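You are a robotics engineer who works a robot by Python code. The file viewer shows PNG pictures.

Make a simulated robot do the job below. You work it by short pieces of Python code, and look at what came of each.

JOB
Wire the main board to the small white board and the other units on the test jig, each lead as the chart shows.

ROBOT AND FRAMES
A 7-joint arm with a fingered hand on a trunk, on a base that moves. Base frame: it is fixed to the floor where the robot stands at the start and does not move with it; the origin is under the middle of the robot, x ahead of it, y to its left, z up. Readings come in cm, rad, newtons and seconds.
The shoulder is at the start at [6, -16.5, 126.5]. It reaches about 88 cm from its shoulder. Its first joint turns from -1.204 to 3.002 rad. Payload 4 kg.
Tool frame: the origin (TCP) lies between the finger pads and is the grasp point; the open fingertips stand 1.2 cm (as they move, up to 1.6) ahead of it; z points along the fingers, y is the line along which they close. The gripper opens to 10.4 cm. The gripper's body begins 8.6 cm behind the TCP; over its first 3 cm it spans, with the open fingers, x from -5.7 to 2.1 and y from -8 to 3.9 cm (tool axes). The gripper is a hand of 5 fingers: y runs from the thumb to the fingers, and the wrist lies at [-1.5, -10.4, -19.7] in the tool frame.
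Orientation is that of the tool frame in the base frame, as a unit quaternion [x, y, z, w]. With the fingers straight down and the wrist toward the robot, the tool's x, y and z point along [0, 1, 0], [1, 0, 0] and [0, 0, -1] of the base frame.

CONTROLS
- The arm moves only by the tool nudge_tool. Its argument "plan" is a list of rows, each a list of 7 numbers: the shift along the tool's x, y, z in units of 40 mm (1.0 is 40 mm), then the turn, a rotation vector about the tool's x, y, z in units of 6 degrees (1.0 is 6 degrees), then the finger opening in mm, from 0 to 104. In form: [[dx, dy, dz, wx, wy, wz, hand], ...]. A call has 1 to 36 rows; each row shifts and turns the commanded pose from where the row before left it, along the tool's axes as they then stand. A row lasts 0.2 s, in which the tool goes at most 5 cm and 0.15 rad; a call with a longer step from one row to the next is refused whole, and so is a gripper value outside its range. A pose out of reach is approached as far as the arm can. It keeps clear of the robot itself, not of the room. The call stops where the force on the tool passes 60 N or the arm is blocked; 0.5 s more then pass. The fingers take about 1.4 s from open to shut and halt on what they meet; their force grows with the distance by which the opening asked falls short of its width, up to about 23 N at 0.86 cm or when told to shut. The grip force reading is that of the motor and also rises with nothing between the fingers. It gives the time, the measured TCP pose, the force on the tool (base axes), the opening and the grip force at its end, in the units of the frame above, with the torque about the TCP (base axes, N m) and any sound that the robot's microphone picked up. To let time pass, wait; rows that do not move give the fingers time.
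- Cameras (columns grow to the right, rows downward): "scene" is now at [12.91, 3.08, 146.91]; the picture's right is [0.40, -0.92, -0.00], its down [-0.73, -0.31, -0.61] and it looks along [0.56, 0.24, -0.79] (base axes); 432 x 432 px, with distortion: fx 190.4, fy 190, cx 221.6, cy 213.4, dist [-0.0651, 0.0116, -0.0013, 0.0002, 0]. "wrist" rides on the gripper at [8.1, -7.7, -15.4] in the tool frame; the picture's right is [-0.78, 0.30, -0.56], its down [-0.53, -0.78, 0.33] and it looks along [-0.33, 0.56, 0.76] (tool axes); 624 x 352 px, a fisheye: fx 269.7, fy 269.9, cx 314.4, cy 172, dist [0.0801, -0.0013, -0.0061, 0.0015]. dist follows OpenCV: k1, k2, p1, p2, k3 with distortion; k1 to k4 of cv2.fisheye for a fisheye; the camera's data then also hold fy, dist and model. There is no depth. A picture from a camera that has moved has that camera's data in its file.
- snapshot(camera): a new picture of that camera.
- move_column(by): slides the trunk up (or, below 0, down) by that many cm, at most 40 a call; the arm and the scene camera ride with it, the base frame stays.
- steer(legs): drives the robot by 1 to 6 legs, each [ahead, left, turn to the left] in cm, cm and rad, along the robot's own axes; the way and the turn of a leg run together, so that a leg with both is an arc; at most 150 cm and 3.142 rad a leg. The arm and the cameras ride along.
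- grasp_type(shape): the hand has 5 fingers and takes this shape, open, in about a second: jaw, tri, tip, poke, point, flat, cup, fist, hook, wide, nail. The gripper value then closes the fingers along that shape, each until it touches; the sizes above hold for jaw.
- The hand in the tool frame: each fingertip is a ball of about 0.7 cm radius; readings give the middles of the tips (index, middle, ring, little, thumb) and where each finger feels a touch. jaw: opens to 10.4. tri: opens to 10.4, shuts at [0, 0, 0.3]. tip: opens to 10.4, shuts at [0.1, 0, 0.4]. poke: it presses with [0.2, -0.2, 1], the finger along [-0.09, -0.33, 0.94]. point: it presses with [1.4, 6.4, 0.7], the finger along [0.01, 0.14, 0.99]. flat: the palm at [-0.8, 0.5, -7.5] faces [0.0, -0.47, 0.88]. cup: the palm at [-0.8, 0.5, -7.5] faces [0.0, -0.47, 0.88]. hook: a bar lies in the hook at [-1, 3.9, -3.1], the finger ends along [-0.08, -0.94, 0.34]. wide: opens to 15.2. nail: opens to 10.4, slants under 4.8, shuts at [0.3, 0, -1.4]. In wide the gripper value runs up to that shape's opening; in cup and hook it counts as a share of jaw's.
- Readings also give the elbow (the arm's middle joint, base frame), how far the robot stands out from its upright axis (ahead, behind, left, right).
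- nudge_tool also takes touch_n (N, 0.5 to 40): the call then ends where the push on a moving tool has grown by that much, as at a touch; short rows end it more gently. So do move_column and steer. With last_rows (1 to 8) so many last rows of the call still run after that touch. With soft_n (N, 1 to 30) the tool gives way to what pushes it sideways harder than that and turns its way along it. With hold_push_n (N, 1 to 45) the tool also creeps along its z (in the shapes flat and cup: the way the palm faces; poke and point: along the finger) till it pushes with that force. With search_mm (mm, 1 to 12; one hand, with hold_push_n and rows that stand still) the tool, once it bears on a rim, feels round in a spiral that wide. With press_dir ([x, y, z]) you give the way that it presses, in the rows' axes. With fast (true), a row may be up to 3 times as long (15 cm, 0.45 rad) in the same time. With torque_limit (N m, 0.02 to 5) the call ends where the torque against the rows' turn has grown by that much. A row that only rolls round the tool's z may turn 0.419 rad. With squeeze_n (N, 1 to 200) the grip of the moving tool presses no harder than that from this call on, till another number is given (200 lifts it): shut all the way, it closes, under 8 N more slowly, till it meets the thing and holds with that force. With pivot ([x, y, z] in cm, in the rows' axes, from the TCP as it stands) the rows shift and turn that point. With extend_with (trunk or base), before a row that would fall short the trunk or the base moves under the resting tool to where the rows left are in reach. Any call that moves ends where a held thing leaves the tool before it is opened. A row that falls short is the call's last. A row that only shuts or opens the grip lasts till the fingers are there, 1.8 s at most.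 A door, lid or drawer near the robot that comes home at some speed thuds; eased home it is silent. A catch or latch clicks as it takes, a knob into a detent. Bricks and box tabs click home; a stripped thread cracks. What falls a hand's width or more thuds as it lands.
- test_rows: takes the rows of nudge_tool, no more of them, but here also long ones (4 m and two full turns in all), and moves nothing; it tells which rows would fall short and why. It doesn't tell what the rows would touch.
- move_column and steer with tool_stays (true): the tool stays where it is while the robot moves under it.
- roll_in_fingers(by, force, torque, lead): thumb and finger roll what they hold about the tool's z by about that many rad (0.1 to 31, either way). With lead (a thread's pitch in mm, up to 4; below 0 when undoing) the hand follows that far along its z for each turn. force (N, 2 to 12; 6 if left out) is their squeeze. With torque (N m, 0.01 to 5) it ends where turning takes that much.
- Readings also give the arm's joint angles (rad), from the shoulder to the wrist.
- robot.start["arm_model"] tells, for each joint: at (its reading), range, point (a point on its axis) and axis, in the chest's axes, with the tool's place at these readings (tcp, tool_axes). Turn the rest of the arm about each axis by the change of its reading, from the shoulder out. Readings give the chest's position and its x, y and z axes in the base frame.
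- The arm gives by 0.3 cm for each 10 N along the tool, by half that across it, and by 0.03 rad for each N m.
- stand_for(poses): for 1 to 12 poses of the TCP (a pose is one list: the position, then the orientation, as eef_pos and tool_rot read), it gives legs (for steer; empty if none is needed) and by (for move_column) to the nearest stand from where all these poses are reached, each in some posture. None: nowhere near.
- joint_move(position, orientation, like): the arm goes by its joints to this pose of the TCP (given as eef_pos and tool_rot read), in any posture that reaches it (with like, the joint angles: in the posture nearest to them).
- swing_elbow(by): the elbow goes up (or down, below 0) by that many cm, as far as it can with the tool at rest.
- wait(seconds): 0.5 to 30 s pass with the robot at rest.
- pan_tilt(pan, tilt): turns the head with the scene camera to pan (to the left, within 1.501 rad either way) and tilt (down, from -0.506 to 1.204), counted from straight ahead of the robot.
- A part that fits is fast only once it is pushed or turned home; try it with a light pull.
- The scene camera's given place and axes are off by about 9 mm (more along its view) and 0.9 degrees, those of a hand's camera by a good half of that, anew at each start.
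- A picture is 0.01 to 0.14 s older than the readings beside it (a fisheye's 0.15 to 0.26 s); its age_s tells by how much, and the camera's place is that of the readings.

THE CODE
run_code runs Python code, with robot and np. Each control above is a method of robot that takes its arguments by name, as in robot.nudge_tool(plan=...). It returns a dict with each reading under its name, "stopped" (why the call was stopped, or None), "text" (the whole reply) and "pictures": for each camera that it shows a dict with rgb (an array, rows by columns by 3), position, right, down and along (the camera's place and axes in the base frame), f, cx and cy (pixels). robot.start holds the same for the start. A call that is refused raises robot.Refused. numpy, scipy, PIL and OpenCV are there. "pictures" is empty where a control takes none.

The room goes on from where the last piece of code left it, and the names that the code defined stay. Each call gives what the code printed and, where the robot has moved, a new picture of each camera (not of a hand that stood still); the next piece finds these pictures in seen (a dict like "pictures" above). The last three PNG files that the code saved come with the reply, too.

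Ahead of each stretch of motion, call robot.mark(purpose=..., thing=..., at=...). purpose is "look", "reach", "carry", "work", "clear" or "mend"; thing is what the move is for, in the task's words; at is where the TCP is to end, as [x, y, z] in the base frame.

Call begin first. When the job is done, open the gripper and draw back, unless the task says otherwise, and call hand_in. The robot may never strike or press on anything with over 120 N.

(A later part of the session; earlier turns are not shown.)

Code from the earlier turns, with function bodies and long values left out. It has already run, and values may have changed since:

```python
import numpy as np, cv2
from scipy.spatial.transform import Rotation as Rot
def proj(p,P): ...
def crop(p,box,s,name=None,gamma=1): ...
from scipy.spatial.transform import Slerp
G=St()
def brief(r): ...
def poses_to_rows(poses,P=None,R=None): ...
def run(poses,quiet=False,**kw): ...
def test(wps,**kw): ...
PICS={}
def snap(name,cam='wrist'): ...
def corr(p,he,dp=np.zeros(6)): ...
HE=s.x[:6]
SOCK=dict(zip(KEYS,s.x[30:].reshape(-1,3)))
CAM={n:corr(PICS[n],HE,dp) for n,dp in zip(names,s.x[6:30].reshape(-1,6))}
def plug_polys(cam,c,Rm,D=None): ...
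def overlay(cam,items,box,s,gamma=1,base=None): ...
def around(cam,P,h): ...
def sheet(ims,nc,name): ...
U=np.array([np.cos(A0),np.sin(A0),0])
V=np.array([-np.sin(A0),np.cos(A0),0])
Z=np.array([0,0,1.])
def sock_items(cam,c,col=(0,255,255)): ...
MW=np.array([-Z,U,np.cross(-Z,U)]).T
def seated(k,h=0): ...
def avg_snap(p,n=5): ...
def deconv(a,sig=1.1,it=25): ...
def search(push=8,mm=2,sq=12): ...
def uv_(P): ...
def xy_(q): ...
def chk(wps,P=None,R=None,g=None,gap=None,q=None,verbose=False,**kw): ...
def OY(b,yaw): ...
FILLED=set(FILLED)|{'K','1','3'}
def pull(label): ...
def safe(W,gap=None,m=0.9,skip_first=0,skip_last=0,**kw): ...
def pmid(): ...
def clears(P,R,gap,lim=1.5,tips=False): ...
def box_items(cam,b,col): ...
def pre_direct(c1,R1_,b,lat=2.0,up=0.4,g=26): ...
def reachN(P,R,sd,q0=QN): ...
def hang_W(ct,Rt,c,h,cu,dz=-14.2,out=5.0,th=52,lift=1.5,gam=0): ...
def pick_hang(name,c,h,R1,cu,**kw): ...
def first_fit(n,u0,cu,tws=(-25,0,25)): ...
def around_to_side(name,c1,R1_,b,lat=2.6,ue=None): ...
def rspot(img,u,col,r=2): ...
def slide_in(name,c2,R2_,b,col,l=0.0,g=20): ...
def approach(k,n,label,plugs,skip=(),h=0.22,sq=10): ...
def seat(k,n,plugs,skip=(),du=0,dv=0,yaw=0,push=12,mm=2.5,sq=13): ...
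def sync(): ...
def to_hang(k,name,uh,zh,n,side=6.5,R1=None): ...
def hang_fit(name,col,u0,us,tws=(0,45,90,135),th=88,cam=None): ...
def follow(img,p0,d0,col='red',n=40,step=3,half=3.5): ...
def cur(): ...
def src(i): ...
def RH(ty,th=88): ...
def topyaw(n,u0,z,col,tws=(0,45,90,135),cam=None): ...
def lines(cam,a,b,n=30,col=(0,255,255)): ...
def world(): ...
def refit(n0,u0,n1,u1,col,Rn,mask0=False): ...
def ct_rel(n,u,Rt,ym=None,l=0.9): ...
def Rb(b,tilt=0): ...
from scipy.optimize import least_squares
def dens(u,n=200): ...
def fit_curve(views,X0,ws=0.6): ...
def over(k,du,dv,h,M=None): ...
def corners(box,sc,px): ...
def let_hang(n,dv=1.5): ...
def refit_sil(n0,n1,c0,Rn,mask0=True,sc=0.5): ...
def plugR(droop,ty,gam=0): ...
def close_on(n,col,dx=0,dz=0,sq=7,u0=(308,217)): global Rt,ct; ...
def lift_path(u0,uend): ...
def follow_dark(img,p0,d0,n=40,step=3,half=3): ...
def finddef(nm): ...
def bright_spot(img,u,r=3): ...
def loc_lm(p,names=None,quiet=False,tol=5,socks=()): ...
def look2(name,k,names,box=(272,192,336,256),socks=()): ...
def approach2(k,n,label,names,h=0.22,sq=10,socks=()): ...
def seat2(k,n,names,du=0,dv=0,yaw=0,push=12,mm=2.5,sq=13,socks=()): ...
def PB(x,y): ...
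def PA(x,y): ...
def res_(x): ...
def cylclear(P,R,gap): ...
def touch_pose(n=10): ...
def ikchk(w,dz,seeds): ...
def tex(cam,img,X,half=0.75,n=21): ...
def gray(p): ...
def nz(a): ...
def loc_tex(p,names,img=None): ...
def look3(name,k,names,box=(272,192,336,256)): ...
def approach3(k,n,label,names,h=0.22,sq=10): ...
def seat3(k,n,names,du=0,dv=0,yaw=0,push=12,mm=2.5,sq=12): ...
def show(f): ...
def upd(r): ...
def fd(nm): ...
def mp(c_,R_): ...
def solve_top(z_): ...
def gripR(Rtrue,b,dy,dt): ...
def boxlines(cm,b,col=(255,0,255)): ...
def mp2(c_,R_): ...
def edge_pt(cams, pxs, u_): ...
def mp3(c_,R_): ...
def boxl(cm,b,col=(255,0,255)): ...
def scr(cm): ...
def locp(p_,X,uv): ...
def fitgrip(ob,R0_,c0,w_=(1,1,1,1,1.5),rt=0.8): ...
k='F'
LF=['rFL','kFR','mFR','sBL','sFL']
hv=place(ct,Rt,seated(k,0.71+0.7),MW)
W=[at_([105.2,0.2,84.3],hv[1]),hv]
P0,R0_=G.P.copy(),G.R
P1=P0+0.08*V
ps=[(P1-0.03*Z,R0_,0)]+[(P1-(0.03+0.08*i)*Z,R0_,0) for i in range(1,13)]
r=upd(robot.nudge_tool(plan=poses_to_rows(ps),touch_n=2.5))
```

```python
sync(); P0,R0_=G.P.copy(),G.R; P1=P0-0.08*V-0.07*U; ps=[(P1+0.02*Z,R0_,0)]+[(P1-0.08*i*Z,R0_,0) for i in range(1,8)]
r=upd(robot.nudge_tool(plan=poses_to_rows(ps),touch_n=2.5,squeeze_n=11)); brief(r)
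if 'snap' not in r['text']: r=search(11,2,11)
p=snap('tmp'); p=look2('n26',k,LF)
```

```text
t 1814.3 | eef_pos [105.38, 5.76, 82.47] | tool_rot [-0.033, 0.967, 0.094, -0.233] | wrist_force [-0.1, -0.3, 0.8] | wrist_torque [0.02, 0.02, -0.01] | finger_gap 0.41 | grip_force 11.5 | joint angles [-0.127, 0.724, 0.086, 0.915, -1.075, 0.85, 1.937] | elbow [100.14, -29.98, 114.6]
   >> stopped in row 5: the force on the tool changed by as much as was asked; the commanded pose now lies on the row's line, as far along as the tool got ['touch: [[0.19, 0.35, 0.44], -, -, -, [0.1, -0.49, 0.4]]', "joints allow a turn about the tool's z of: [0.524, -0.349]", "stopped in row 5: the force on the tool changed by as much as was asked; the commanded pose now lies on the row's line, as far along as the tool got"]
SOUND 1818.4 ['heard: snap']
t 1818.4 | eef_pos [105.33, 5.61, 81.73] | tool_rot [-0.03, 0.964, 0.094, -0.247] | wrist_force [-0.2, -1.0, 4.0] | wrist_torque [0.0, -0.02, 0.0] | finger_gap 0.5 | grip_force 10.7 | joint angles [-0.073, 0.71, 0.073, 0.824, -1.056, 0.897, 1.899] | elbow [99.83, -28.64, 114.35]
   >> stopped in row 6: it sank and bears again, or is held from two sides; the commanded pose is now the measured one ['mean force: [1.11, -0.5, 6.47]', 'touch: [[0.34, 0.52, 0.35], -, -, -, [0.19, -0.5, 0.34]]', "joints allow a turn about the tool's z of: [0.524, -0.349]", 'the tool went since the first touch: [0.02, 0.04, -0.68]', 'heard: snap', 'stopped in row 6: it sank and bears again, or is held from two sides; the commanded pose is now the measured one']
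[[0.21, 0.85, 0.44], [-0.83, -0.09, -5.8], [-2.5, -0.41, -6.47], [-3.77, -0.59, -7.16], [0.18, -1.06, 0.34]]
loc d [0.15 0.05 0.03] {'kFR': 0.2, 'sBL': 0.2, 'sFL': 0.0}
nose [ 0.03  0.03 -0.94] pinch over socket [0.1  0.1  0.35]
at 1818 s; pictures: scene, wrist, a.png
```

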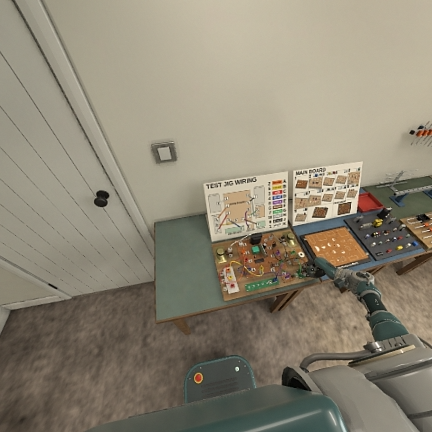

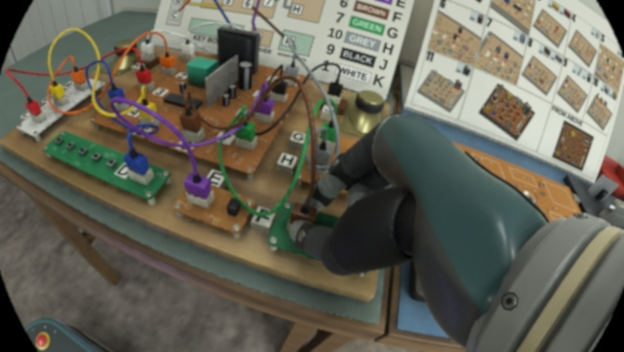

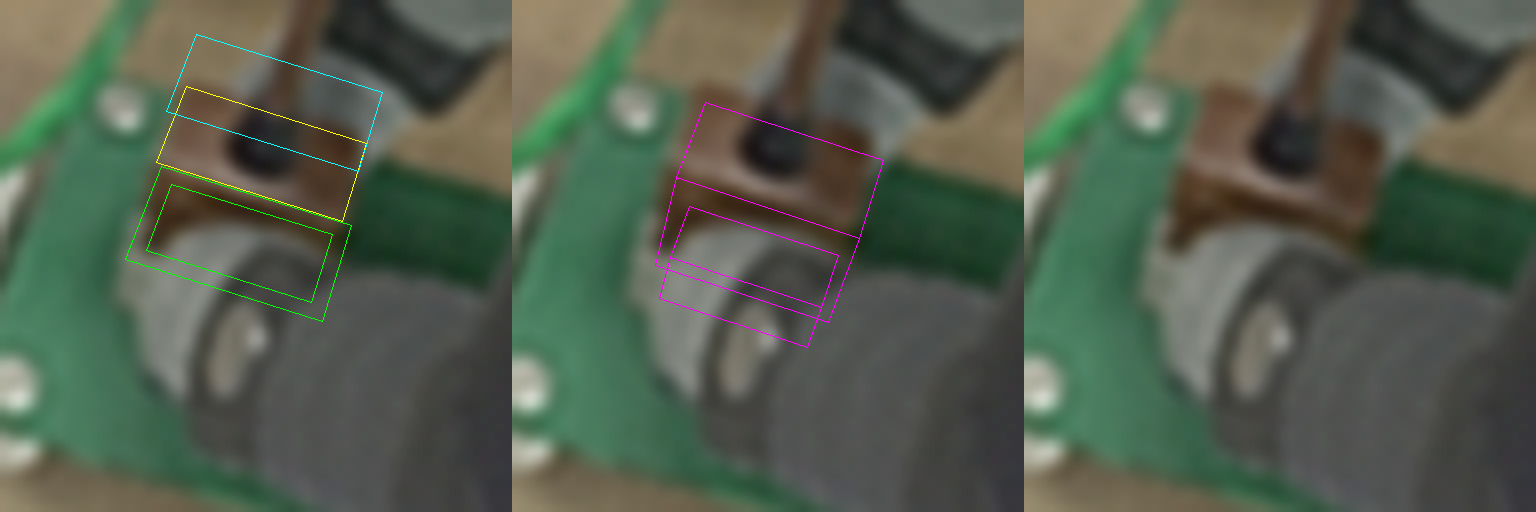

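```python
FILLED.add(k); sync(); r=pull('brown lead, plug in socket F')
held=r['stopped'] is not None and r['wrist_force'][2]<-1.5; print('held',held,r['fingertips']); sync(); q=uv_(G.P)
W0=[(G.P+2.0*Z+0.7*U,G.R,16),(G.P+5*Z+2.2*U-1.0*V,G.R,20),(xy_([108,-7,92]),G.R,30)]
G.g=15; ps=safe(W0,m=0.3,skip_first=3,v=2.2); G.g=0
if ps and held:
    robot.mark(purpose="clear",thing="brown lead, plug in socket F",at=W0[-1][0].tolist())
    r=run([(G.P,G.R,15)],quiet=True); r=run(ps,touch_n=5); sync()
    p=snap('tmp'); p=snap('z0'); s=snap('sz0','scene'); dz0=deconv(avg_snap(p,8),it=10); crop(dz0,(20,20,360,270),5,'a.png',gamma=0.8)
```

```text
t 1820.1 | eef_pos [105.34, 5.84, 81.88] | tool_rot [-0.03, 0.964, 0.094, -0.246] | wrist_force [-1.6, -0.6, -7.0] | wrist_torque [-0.01, -0.08, 0.0] | finger_gap 0.45 | grip_force 11.1 | joint angles [-0.094, 0.717, 0.075, 0.857, -1.056, 0.881, 1.915] | elbow [99.95, -29.05, 114.29]
   >> None ['touch: [[0.21, 0.4, 0.26], -, -, -, [0.08, -0.46, 0.43]]', "joints allow a turn about the tool's z of: [0.524, -0.349]"]
held False [[0.21, 0.85, 0.44], [-0.83, -0.09, -5.8], [-2.5, -0.41, -6.47], [-3.77, -0.59, -7.16], [0.1, -0.93, 0.32]]
rows 9 clear [-0.23, -0.03, 1.56, 3.51, 4.91, 6.34, 7.97, 9, 9] every row is in reach OK
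at 1820 s; pictures: scene, wrist
```

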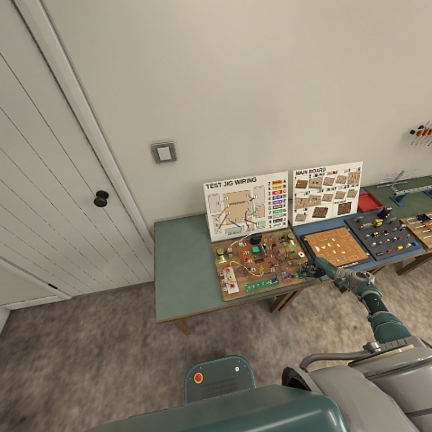

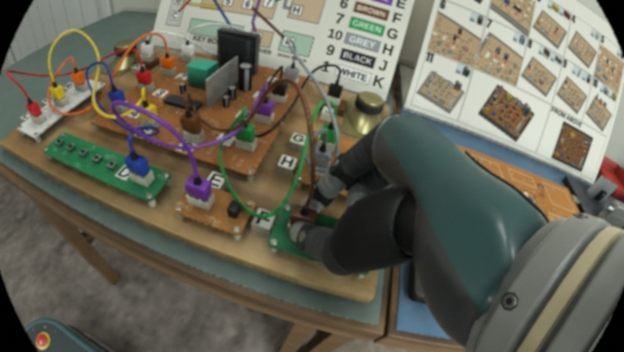

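```python
robot.mark(purpose="clear",thing="brown lead, plug in socket F",at=W0[-1][0].tolist())
r=run([(G.P,G.R,15)],quiet=True); r=run(ps,touch_n=5); sync()
p=snap('tmp'); p=snap('z0'); s=snap('sz0','scene'); dz0=deconv(avg_snap(p,10),it=10); crop(dz0,(20,30,360,280),5,'a.png',gamma=0.8)
```

```text
t 1829.7 | eef_pos [108.2, -1.96, 92.34] | tool_rot [-0.03, 0.964, 0.094, -0.246] | wrist_force [0.5, -0.2, 0.2] | wrist_torque [0.0, 0.05, 0.02] | finger_gap 2.86 | grip_force 0.0 | joint angles [-0.625, 0.864, 0.386, 1.323, -0.937, 0.843, 2.091] | elbow [104.15, -39.75, 121.35]
   >> None ["joints allow a turn about the tool's z of: [0.698, -5.061]"]
   err [-0.01 -0.04  0.34] [0. 0. 0.]
at 1830 s; pictures: scene, wrist, a.png
```

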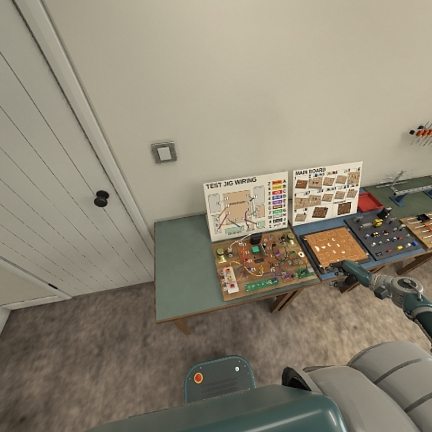

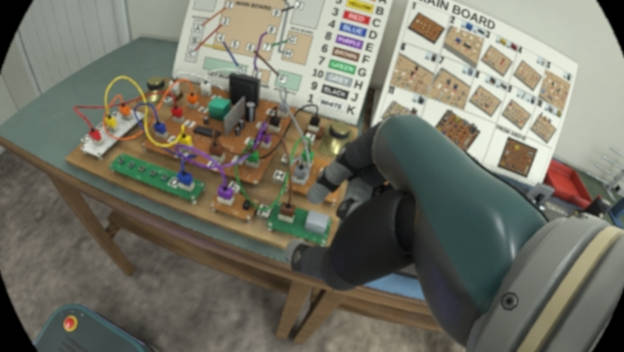

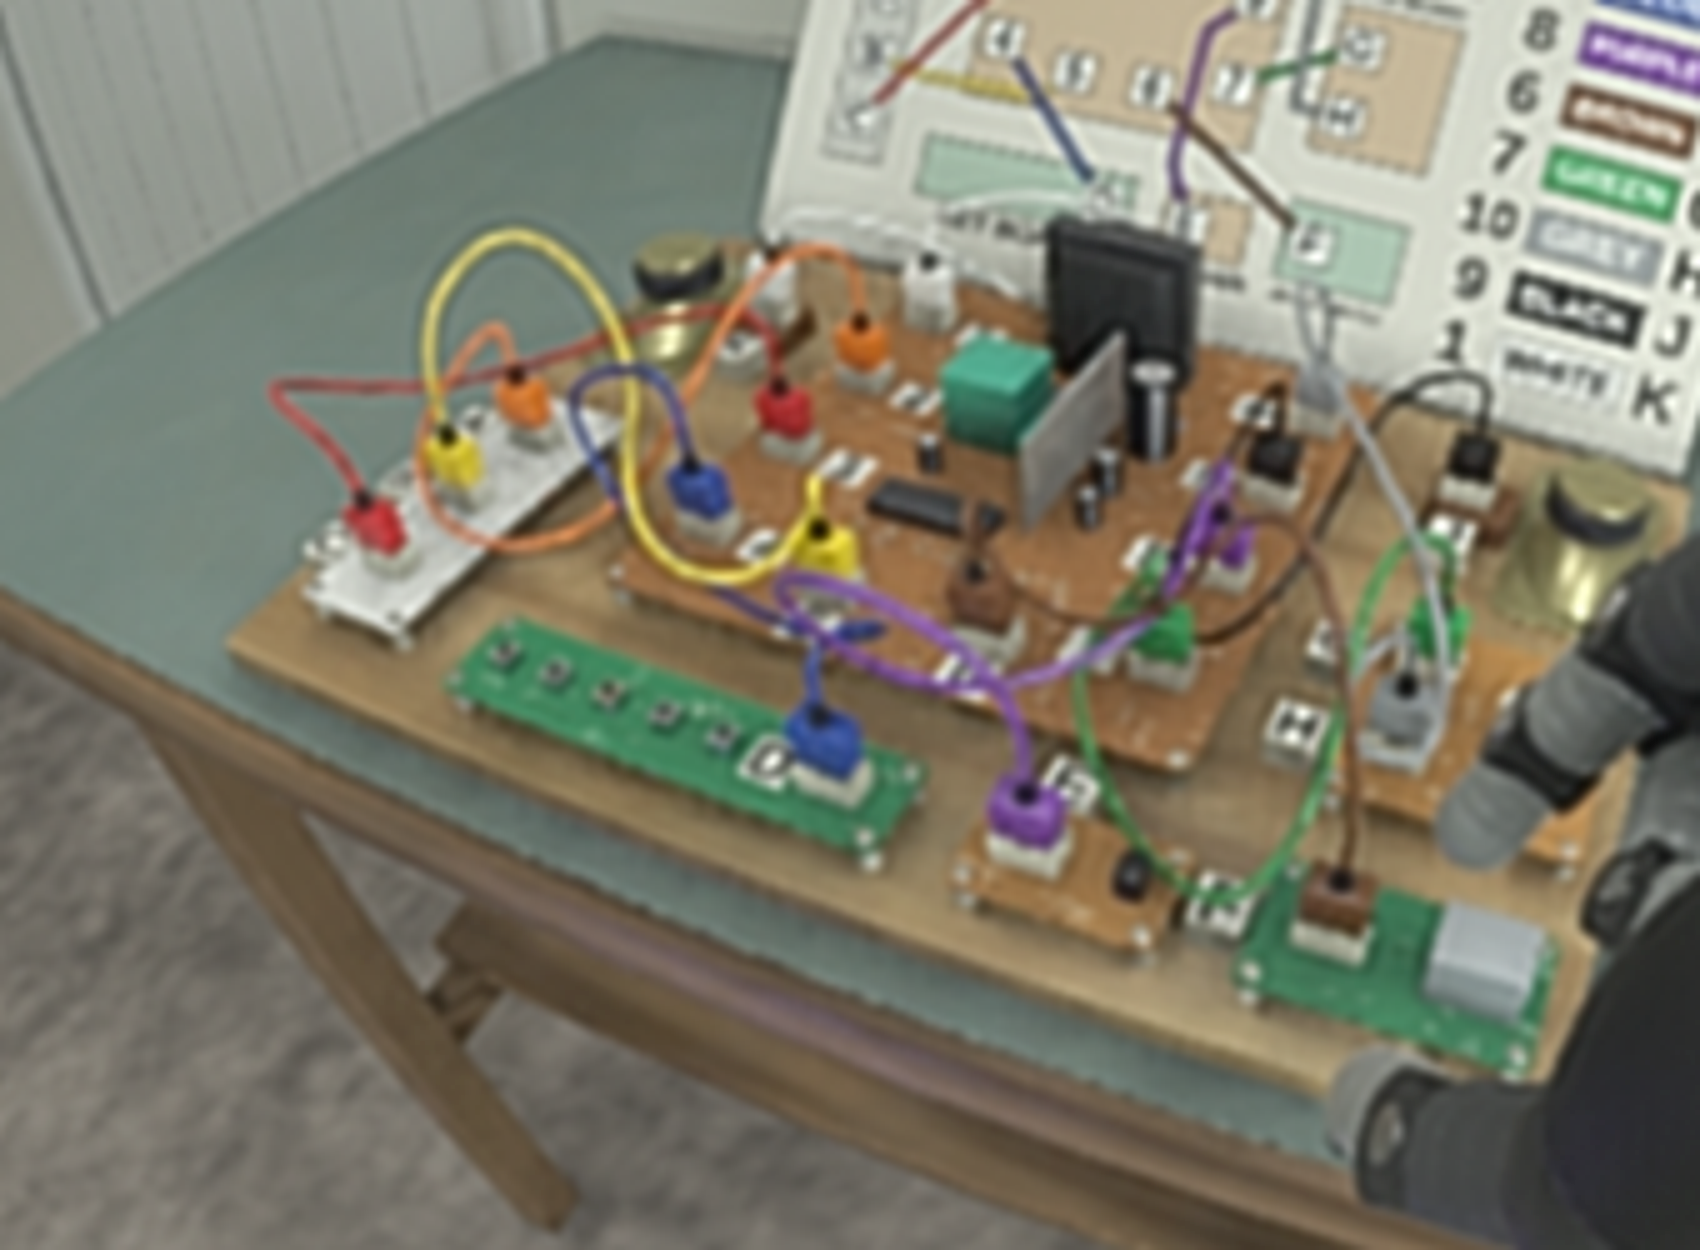

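```python
PICS['_cur']=p; cz=loc_lm(p,['rFL','kFR','mFR','sFL','sFR','kBR']); CAM['z0']=cz
order=['1','2','3','4','5','6','7','8','9','10','K','A','C','D','B','F','G','E','J','H']
from PIL import ImageDraw
def tiles(cm,base,r_=14,s_=12):
    out=[]
    for k_ in order:
        im=overlay(cm,[((255,0,255),uv) for l,uv in plug_polys(cm,seated(k_),MW) if l>1][-3:]+sock_items(cm,SOCK[k_],(0,255,0))[:1],around(cm,seated(k_),r_),s_,0.8,base=base)
        ImageDraw.Draw(im).text((5,5),k_,fill=(255,255,0)); out.append(im)
    return out
sheet(tiles(cz,dz0),5,'a.png')
c26=CAM['n26']; sheet(tiles(c26,deconv(PICS['n26']['rgb'].astype(float),it=6),17,10),5,'b.png')
```

```text
loc d [ 0.11 -0.14  0.11] {'kFR': 2.5, 'mFR': 0.3, 'sFL': 0.2}
at 1830 s; pictures: a.png, b.png
```

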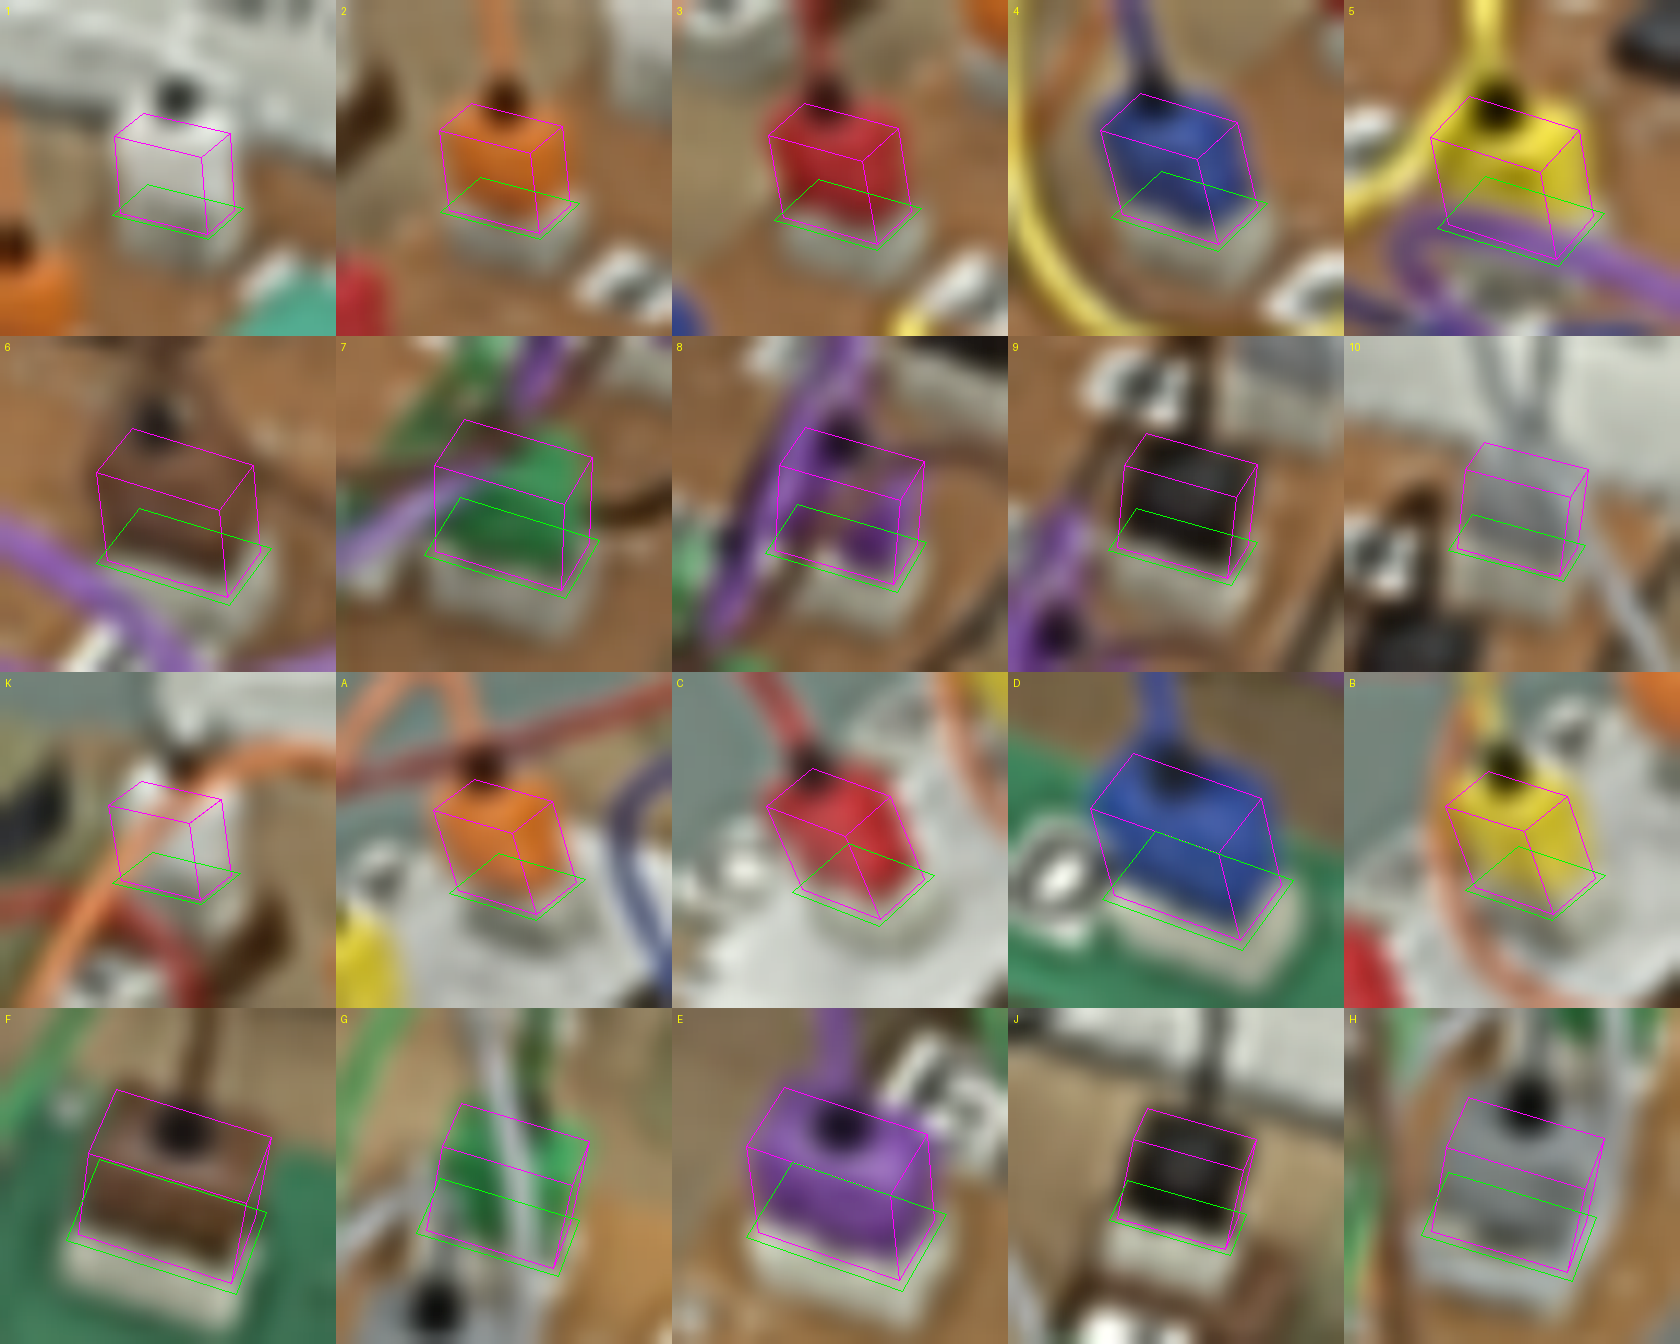

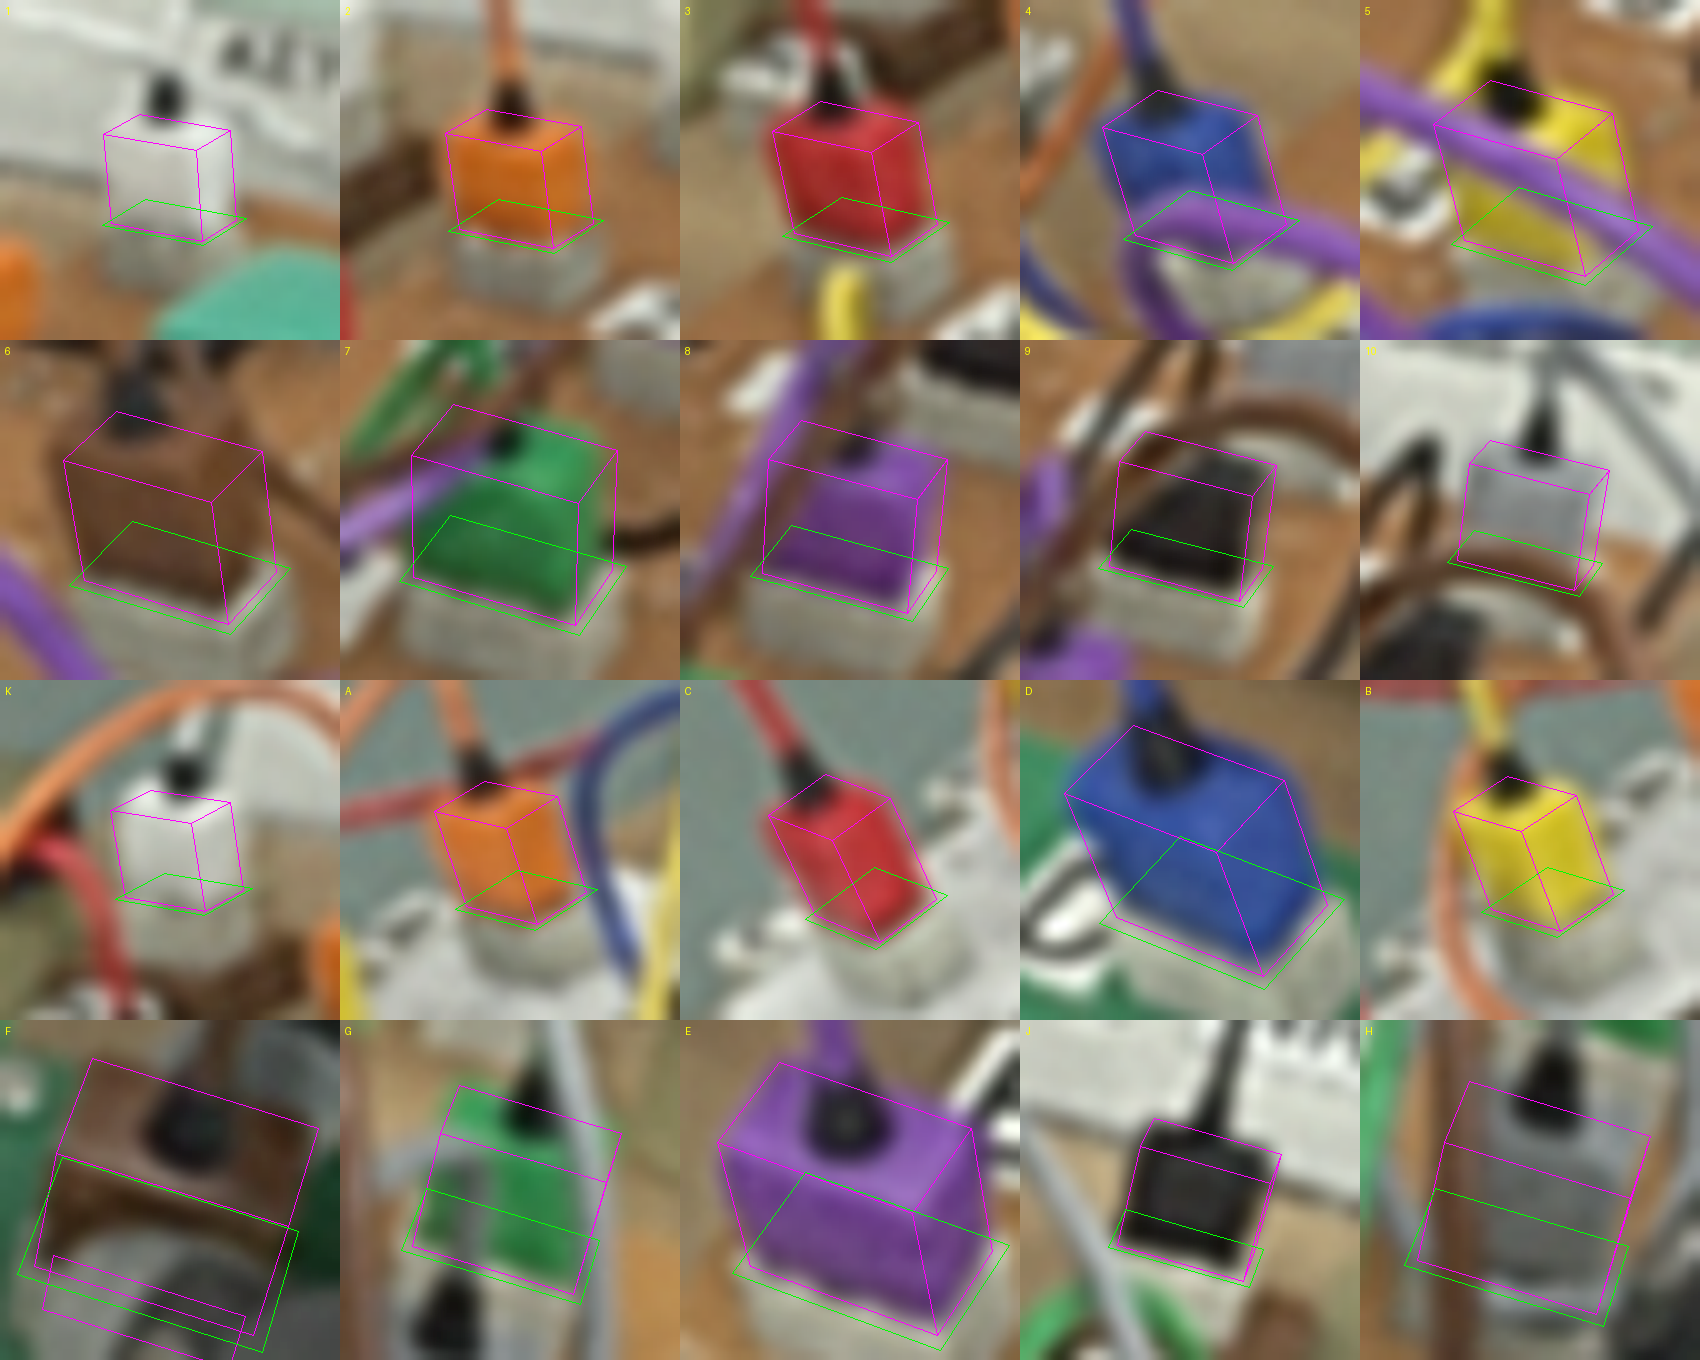

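```python
print(fd('rspot'))
def dspot(img,u,r=3):
    g=img.astype(np.float32).max(2); x,y=int(round(u[0])),int(round(u[1]))
    for it in range(3):
        a=g[y-r:y+r+1,x-r:x+r+1]; lo=a.min(); hi=np.percentile(a,80); w=np.maximum(lo+0.55*(hi-lo)-a,0); yy,xx=np.mgrid[-r:r+1,-r:r+1]; res=np.array([x+np.sum(w*xx)/w.sum(),y+np.sum(w*yy)/w.sum()]); x,y=int(round(res[0])),int(round(res[1]))
    return res
views=['n16','n22','n23','n24','n25','n26','z0']
for k_ in ['6','5','4','3','2','1','K','A','B','C','D','E','8','7','H']:
    X0_=SOCK[k_]+1.58*Z+(np.array([-0.12,0,0.15]) if k_=='6' else 0); ob=[]
    for v in views:
        cm=CAM[v]; up=proj(cm,X0_)[0]; 
        if up[0]<8: continue
        b_=dspot(PICS[v]['rgb'],up)
        if np.linalg.norm(b_-up)<2.5: ob.append((v,cm,b_))
    if len(ob)<3 or ob[0][0]!='n16': print(k_,'few',[o_[0] for o_ in ob]); continue
    o=least_squares(lambda X_:np.concatenate([(proj(cm,X_)[0]-b_)*(2 if v=='n16' else 1) for v,cm,b_ in ob]),X0_,loss='soft_l1',f_scale=0.5)
    print(k_,uv_(o.x-SOCK[k_]),len(ob),round(np.std(o.fun),2))
ims=[]
for v in ['n22','n23','n24','n25','n26']:
    cm=CAM[v]; b_=np.clip((deconv(PICS[v]['rgb'].astype(float),it=6).astype(float)-20)*1.6,0,255).astype(np.uint8)
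    ims.append(overlay(cm,[((255,0,255),uv) for l,uv in plug_polys(cm,seated('6'),MW) if l>1][-3:],around(cm,seated('6'),18),10,0.9,base=b_))
for v in ['n22','n23','n24','n25','n26']:
    cm=CAM[v]; b_=np.clip((deconv(PICS[v]['rgb'].astype(float),it=6).astype(float)-20)*1.6,0,255).astype(np.uint8)
    ims.append(crop(b_,around(cm,seated('6'),18),10,gamma=0.9))
sheet(ims,5,'a.png')
```

```text
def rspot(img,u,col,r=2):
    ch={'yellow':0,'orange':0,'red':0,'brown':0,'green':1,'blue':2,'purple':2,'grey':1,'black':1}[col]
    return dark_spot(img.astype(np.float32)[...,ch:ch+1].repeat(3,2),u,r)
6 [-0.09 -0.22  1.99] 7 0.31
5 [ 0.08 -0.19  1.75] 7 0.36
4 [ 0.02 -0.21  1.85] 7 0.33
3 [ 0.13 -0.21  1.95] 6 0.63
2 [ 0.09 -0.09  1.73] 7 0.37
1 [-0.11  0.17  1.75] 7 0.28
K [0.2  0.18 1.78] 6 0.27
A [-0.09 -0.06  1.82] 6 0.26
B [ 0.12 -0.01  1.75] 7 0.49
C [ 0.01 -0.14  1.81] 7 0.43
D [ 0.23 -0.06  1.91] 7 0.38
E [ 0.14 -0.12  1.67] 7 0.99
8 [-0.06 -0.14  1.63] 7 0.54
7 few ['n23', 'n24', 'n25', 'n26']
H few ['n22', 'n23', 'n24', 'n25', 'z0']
at 1830 s; pictures: a.png
```

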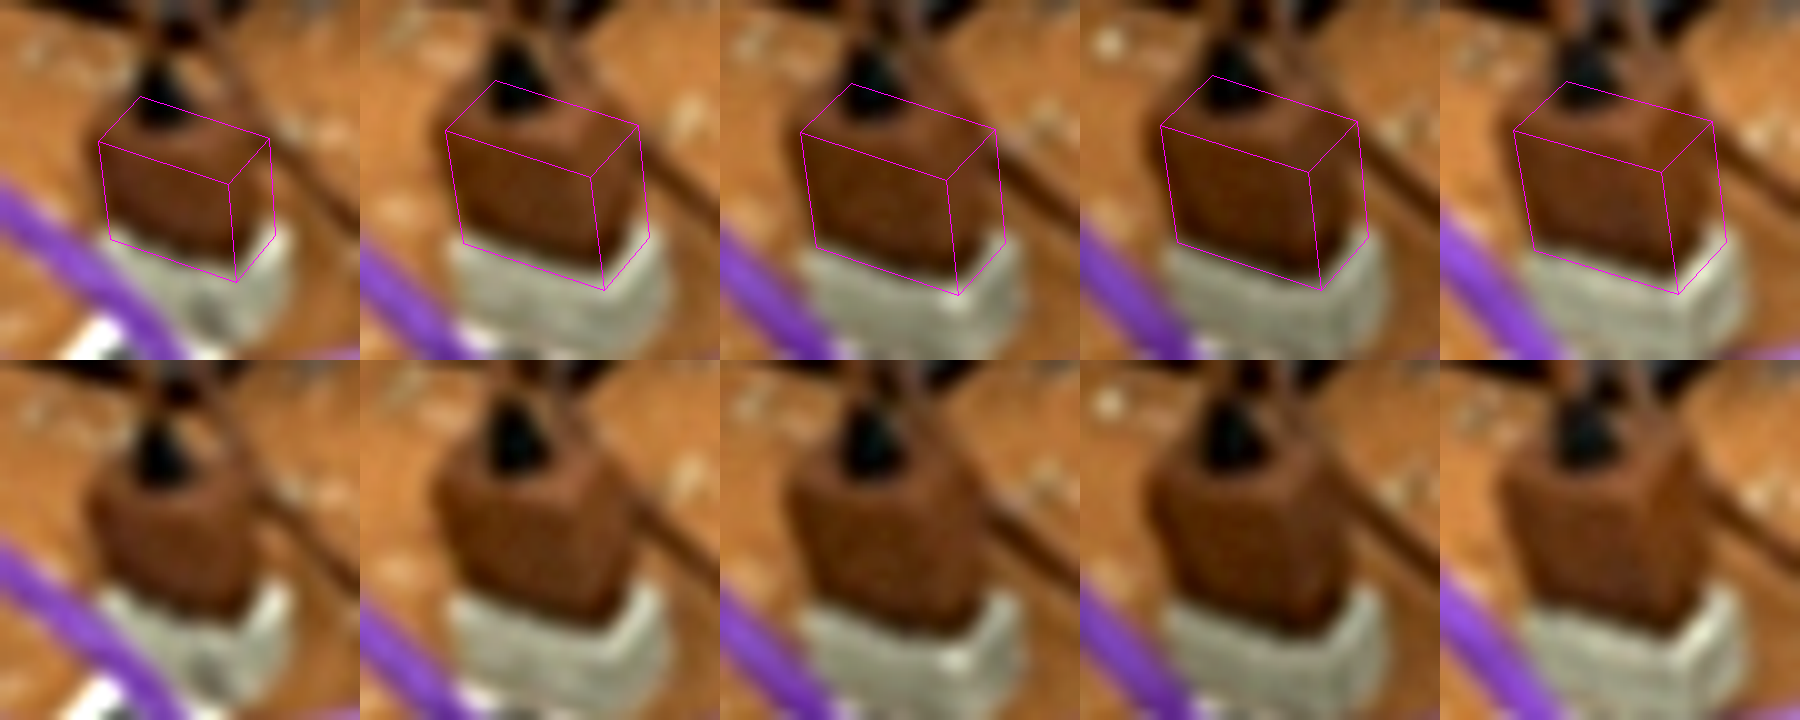

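```python
bA=(165,105,275,185); bB=(140,80,280,180); 
a=crop(np.clip((dz0.astype(float)-15)*1.4,0,255).astype(np.uint8),bA,8); b=crop(np.clip((deconv(PICS['n24']['rgb'].astype(float),it=6).astype(float)-15)*1.4,0,255).astype(np.uint8),bB,6.3)
sheet([a,b],2,'a.png')
sa=np.mean([robot.snapshot(camera='scene')['pictures']['scene']['rgb'] for i in range(6)],0); crop(deconv(sa,it=5),(255,245,315,295),16,'b.png',gamma=0.8)
print(uv_(SOCK['6']),uv_(cz['position']),uv_(CAM['n24']['position']))
```

```text
[92.84  6.53 81.14] [108.26 -17.81 107.69] [105.28 -10.14  98.08]
at 1830 s; pictures: a.png, b.png
```

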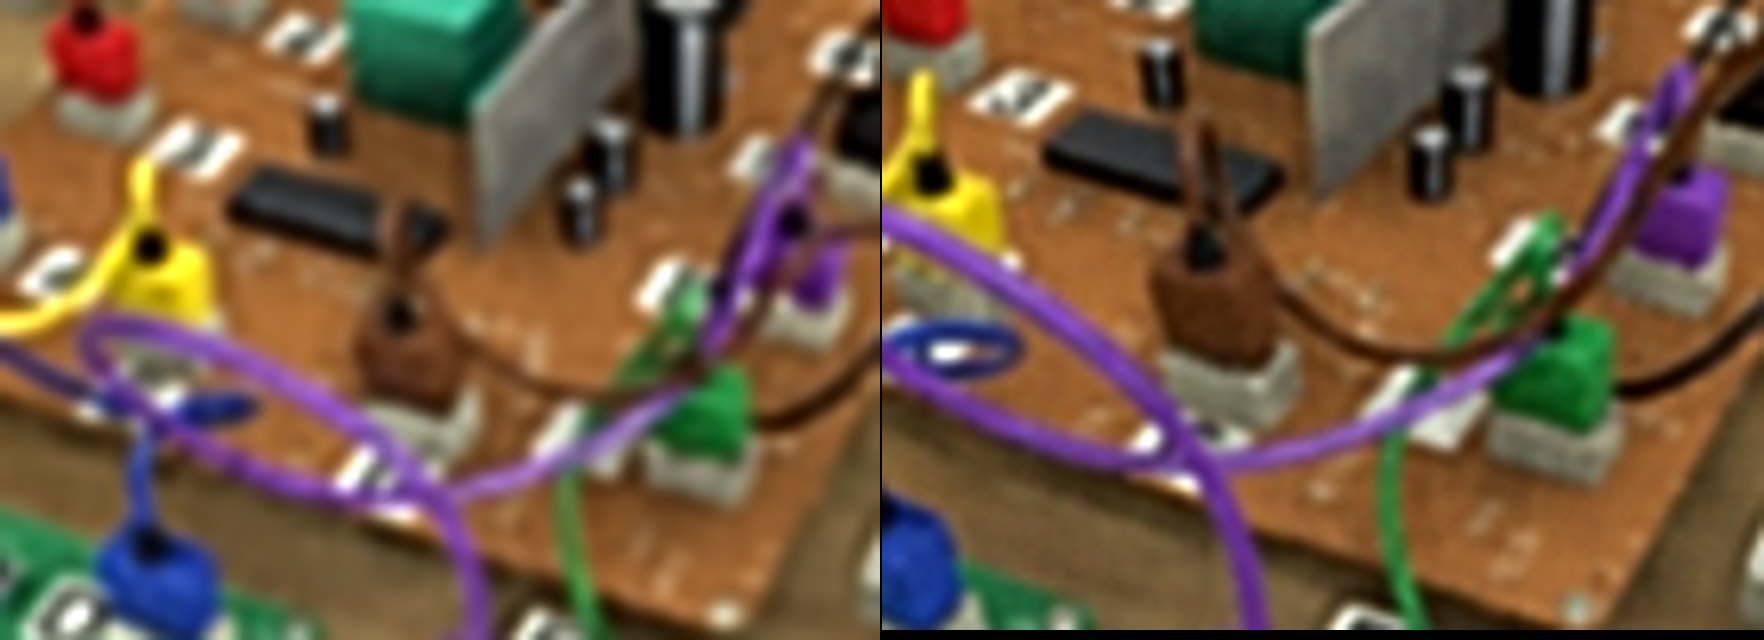

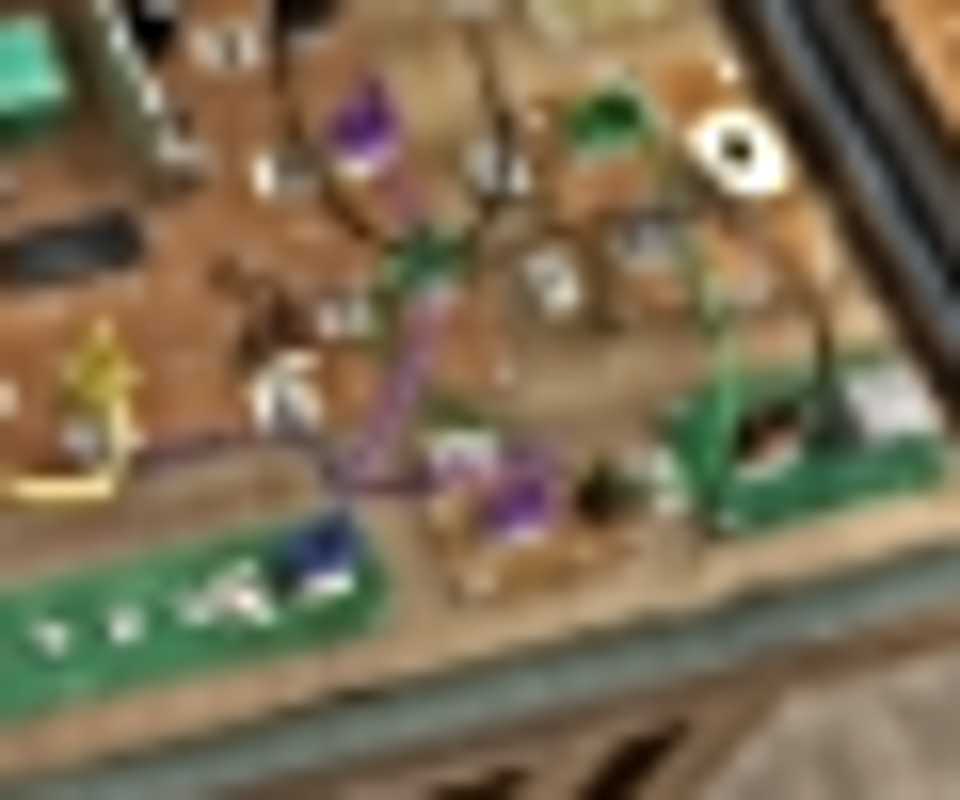

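```python
sync(); k='6'; topc=SOCK['6']-0.12*U-0.04*V+1.57*Z; TIPM=np.array([0.03,-0.07,0.37])
opts={}
for yaw in (90,-90):
    Rp=OY(3,yaw); print(yaw,'y',uv_(Rp.apply([0,1.,0])),'z',uv_(Rp.apply([0,0,1.])))
    sl=Slerp([0,1],Rot.concatenate([G.R,Rp])); at2=lambda X,R,g:(X-R.apply(TIPM),R,g)
    W=[at2(xy_([101,0,93.5]),sl(0.45),20),at2(xy_([94,5.6,91]),sl(0.93),13),at2(topc+4.5*Z,Rp,12),at2(topc+2.4*Z,Rp,12)]
    fin=at2(topc+0.2*Z,Rp,4); print(test(W+[fin])[:260]); chk(W+[fin]); print(clears(fin[0],Rp,4,lim=3,tips=False)); opts[yaw]=(W,Rp)
```

```text
90 y [-1.  0. -0.] z [-0.   -0.05 -1.  ]
every row is in reach
fingertips at the last pose, as now bent (base frame): [[90.0, 10.8, 82.8], [92.5, 12.1, 87.9], [92.7, 13.8, 88.7], [92.8, 14.9, 89.1], [94.5, 11.0, 82.9]]
rows 16 clear [9, 9, 9, 9, 9, 9, 9, 9, 8.46, 8.14, 8.07, 7.39, 5.52, 2.48, -0.11, -0.86] min (-0.86, 'S6', [0.0, -1.2, 0.4]) arm (14.6, 'SG') ik 0.0 margin 0.55 q [ 0.47  0.66 -0.53  0.83 -1.64  1.39  1.24]
{'sink': (2.76, [-2.7, 2.4, -3.6]), 'S5': (1.86, [0.2, 1.9, -1.2]), 'S6': (0.78, [0.0, -2.0, -1.2]), 'S7': (1.7, [0.0, -2.2, -1.6])}
-90 y [ 1.  0. -0.] z [-0.    0.05 -1.  ]
every row is in reach
fingertips at the last pose, as now bent (base frame): [[94.5, 11.0, 82.8], [92.0, 9.7, 87.9], [91.7, 8.0, 88.7], [91.7, 6.9, 89.1], [90.0, 10.8, 82.9]]
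rows 17 clear [9, 9, 9, 9, 9, 9, 9, 9, 8.84, 8.51, 8.35, 7.93, 7.03, 5.17, 2.29, -0.11, -0.62] min (-0.62, 'S6', [0.0, -1.2, 0.4]) arm (14.8, 'S4') ik 0.0 margin 0.28 q [ 0.25  0.56 -0.65  1.43  0.02 -1.59  2.08]
{'S5': (1.72, [0.0, -2.2, -1.6]), 'S6': (0.89, [0.2, 1.9, -1.2]), 'S7': (1.84, [0.2, 1.9, -1.2])}
at 1830 s; pictures: scene, wrist
```

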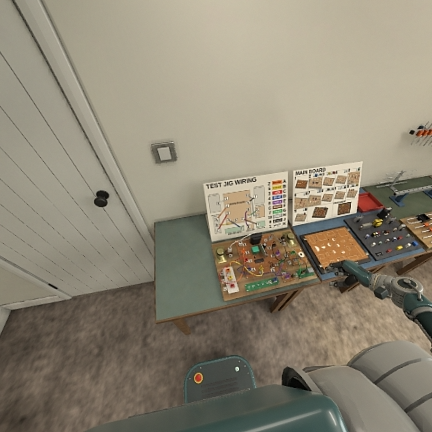

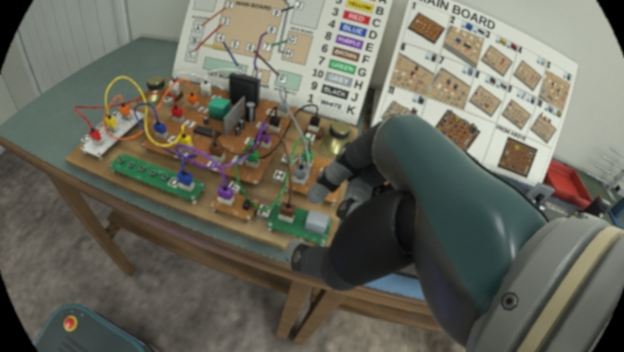

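```python
Rp=OY(2,90)*Rot.from_rotvec([np.radians(-3),0,0]); sl=Slerp([0,1],Rot.concatenate([G.R,Rp]))
W=[at2(xy_([101,0,93.5]),sl(0.45),20),at2(xy_([94,5.8,91]),sl(0.93),14),at2(topc+4.8*Z,Rp,14),at2(topc+2.7*Z,Rp,14)]
ps=safe(W,m=1.0,v=2.4,smooth=1.8)
if ps:
    robot.mark(purpose="mend",thing="brown lead, press plug home in socket 6",at=at2(topc+0.5*Z,Rp,4)[0].tolist())
    r=run(ps,touch_n=4); print(r['fingertips']); sync()
    p=snap('tmp'); p=snap('z1'); PICS['_cur']=p; dz1=deconv(avg_snap(p,8),it=10); c1_=corr(p,HE,np.r_[0.1,0,0,0,0,0]); c1_['rgb']=p['rgb']
    ex=sum([sock_items(c1_,SOCK[k_],(0,255,0))[:1] for k_ in ('6','5','D','E')],[])+[((255,0,255),uv) for l,uv in plug_polys(c1_,seated('6'),MW) if l>1][-3:]
    sheet([overlay(c1_,ex,(230,140,390,320),5,0.8,base=dz1),crop(dz1,(270,190,340,270),11,gamma=0.7)],2,'a.png')
```

```text
rows 16 clear [9, 9, 9, 9, 9, 9, 9, 8.94, 8.39, 8.09, 8.04, 7.33, 5.94, 3.79, 2.05, 1.46] every row is in reach OK
t 1840.7 | eef_pos [92.12, 11.0, 85.55] | tool_rot [0.722, -0.691, -0.004, 0.029] | wrist_force [-0.5, -0.6, 0.7] | wrist_torque [0.01, -0.03, -0.01] | finger_gap 1.39 | grip_force 0.0 | joint angles [0.449, 0.723, -0.534, 0.932, -1.55, 1.403, 1.269] | elbow [99.11, -15.99, 116.71]
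   >> None ["joints allow a turn about the tool's z of: [1.745, -4.014]"]
   err [-0.14  0.12 -0.23] [ 0.05 -0.28 -0.12]
[[0.03, 1.51, 0.39], [-0.72, -0.44, -4.66], [-2.47, -0.76, -5.45], [-3.61, -0.69, -6.12], [0.01, -1.47, 0.29]]
at 1841 s; pictures: scene, wrist, a.png
```

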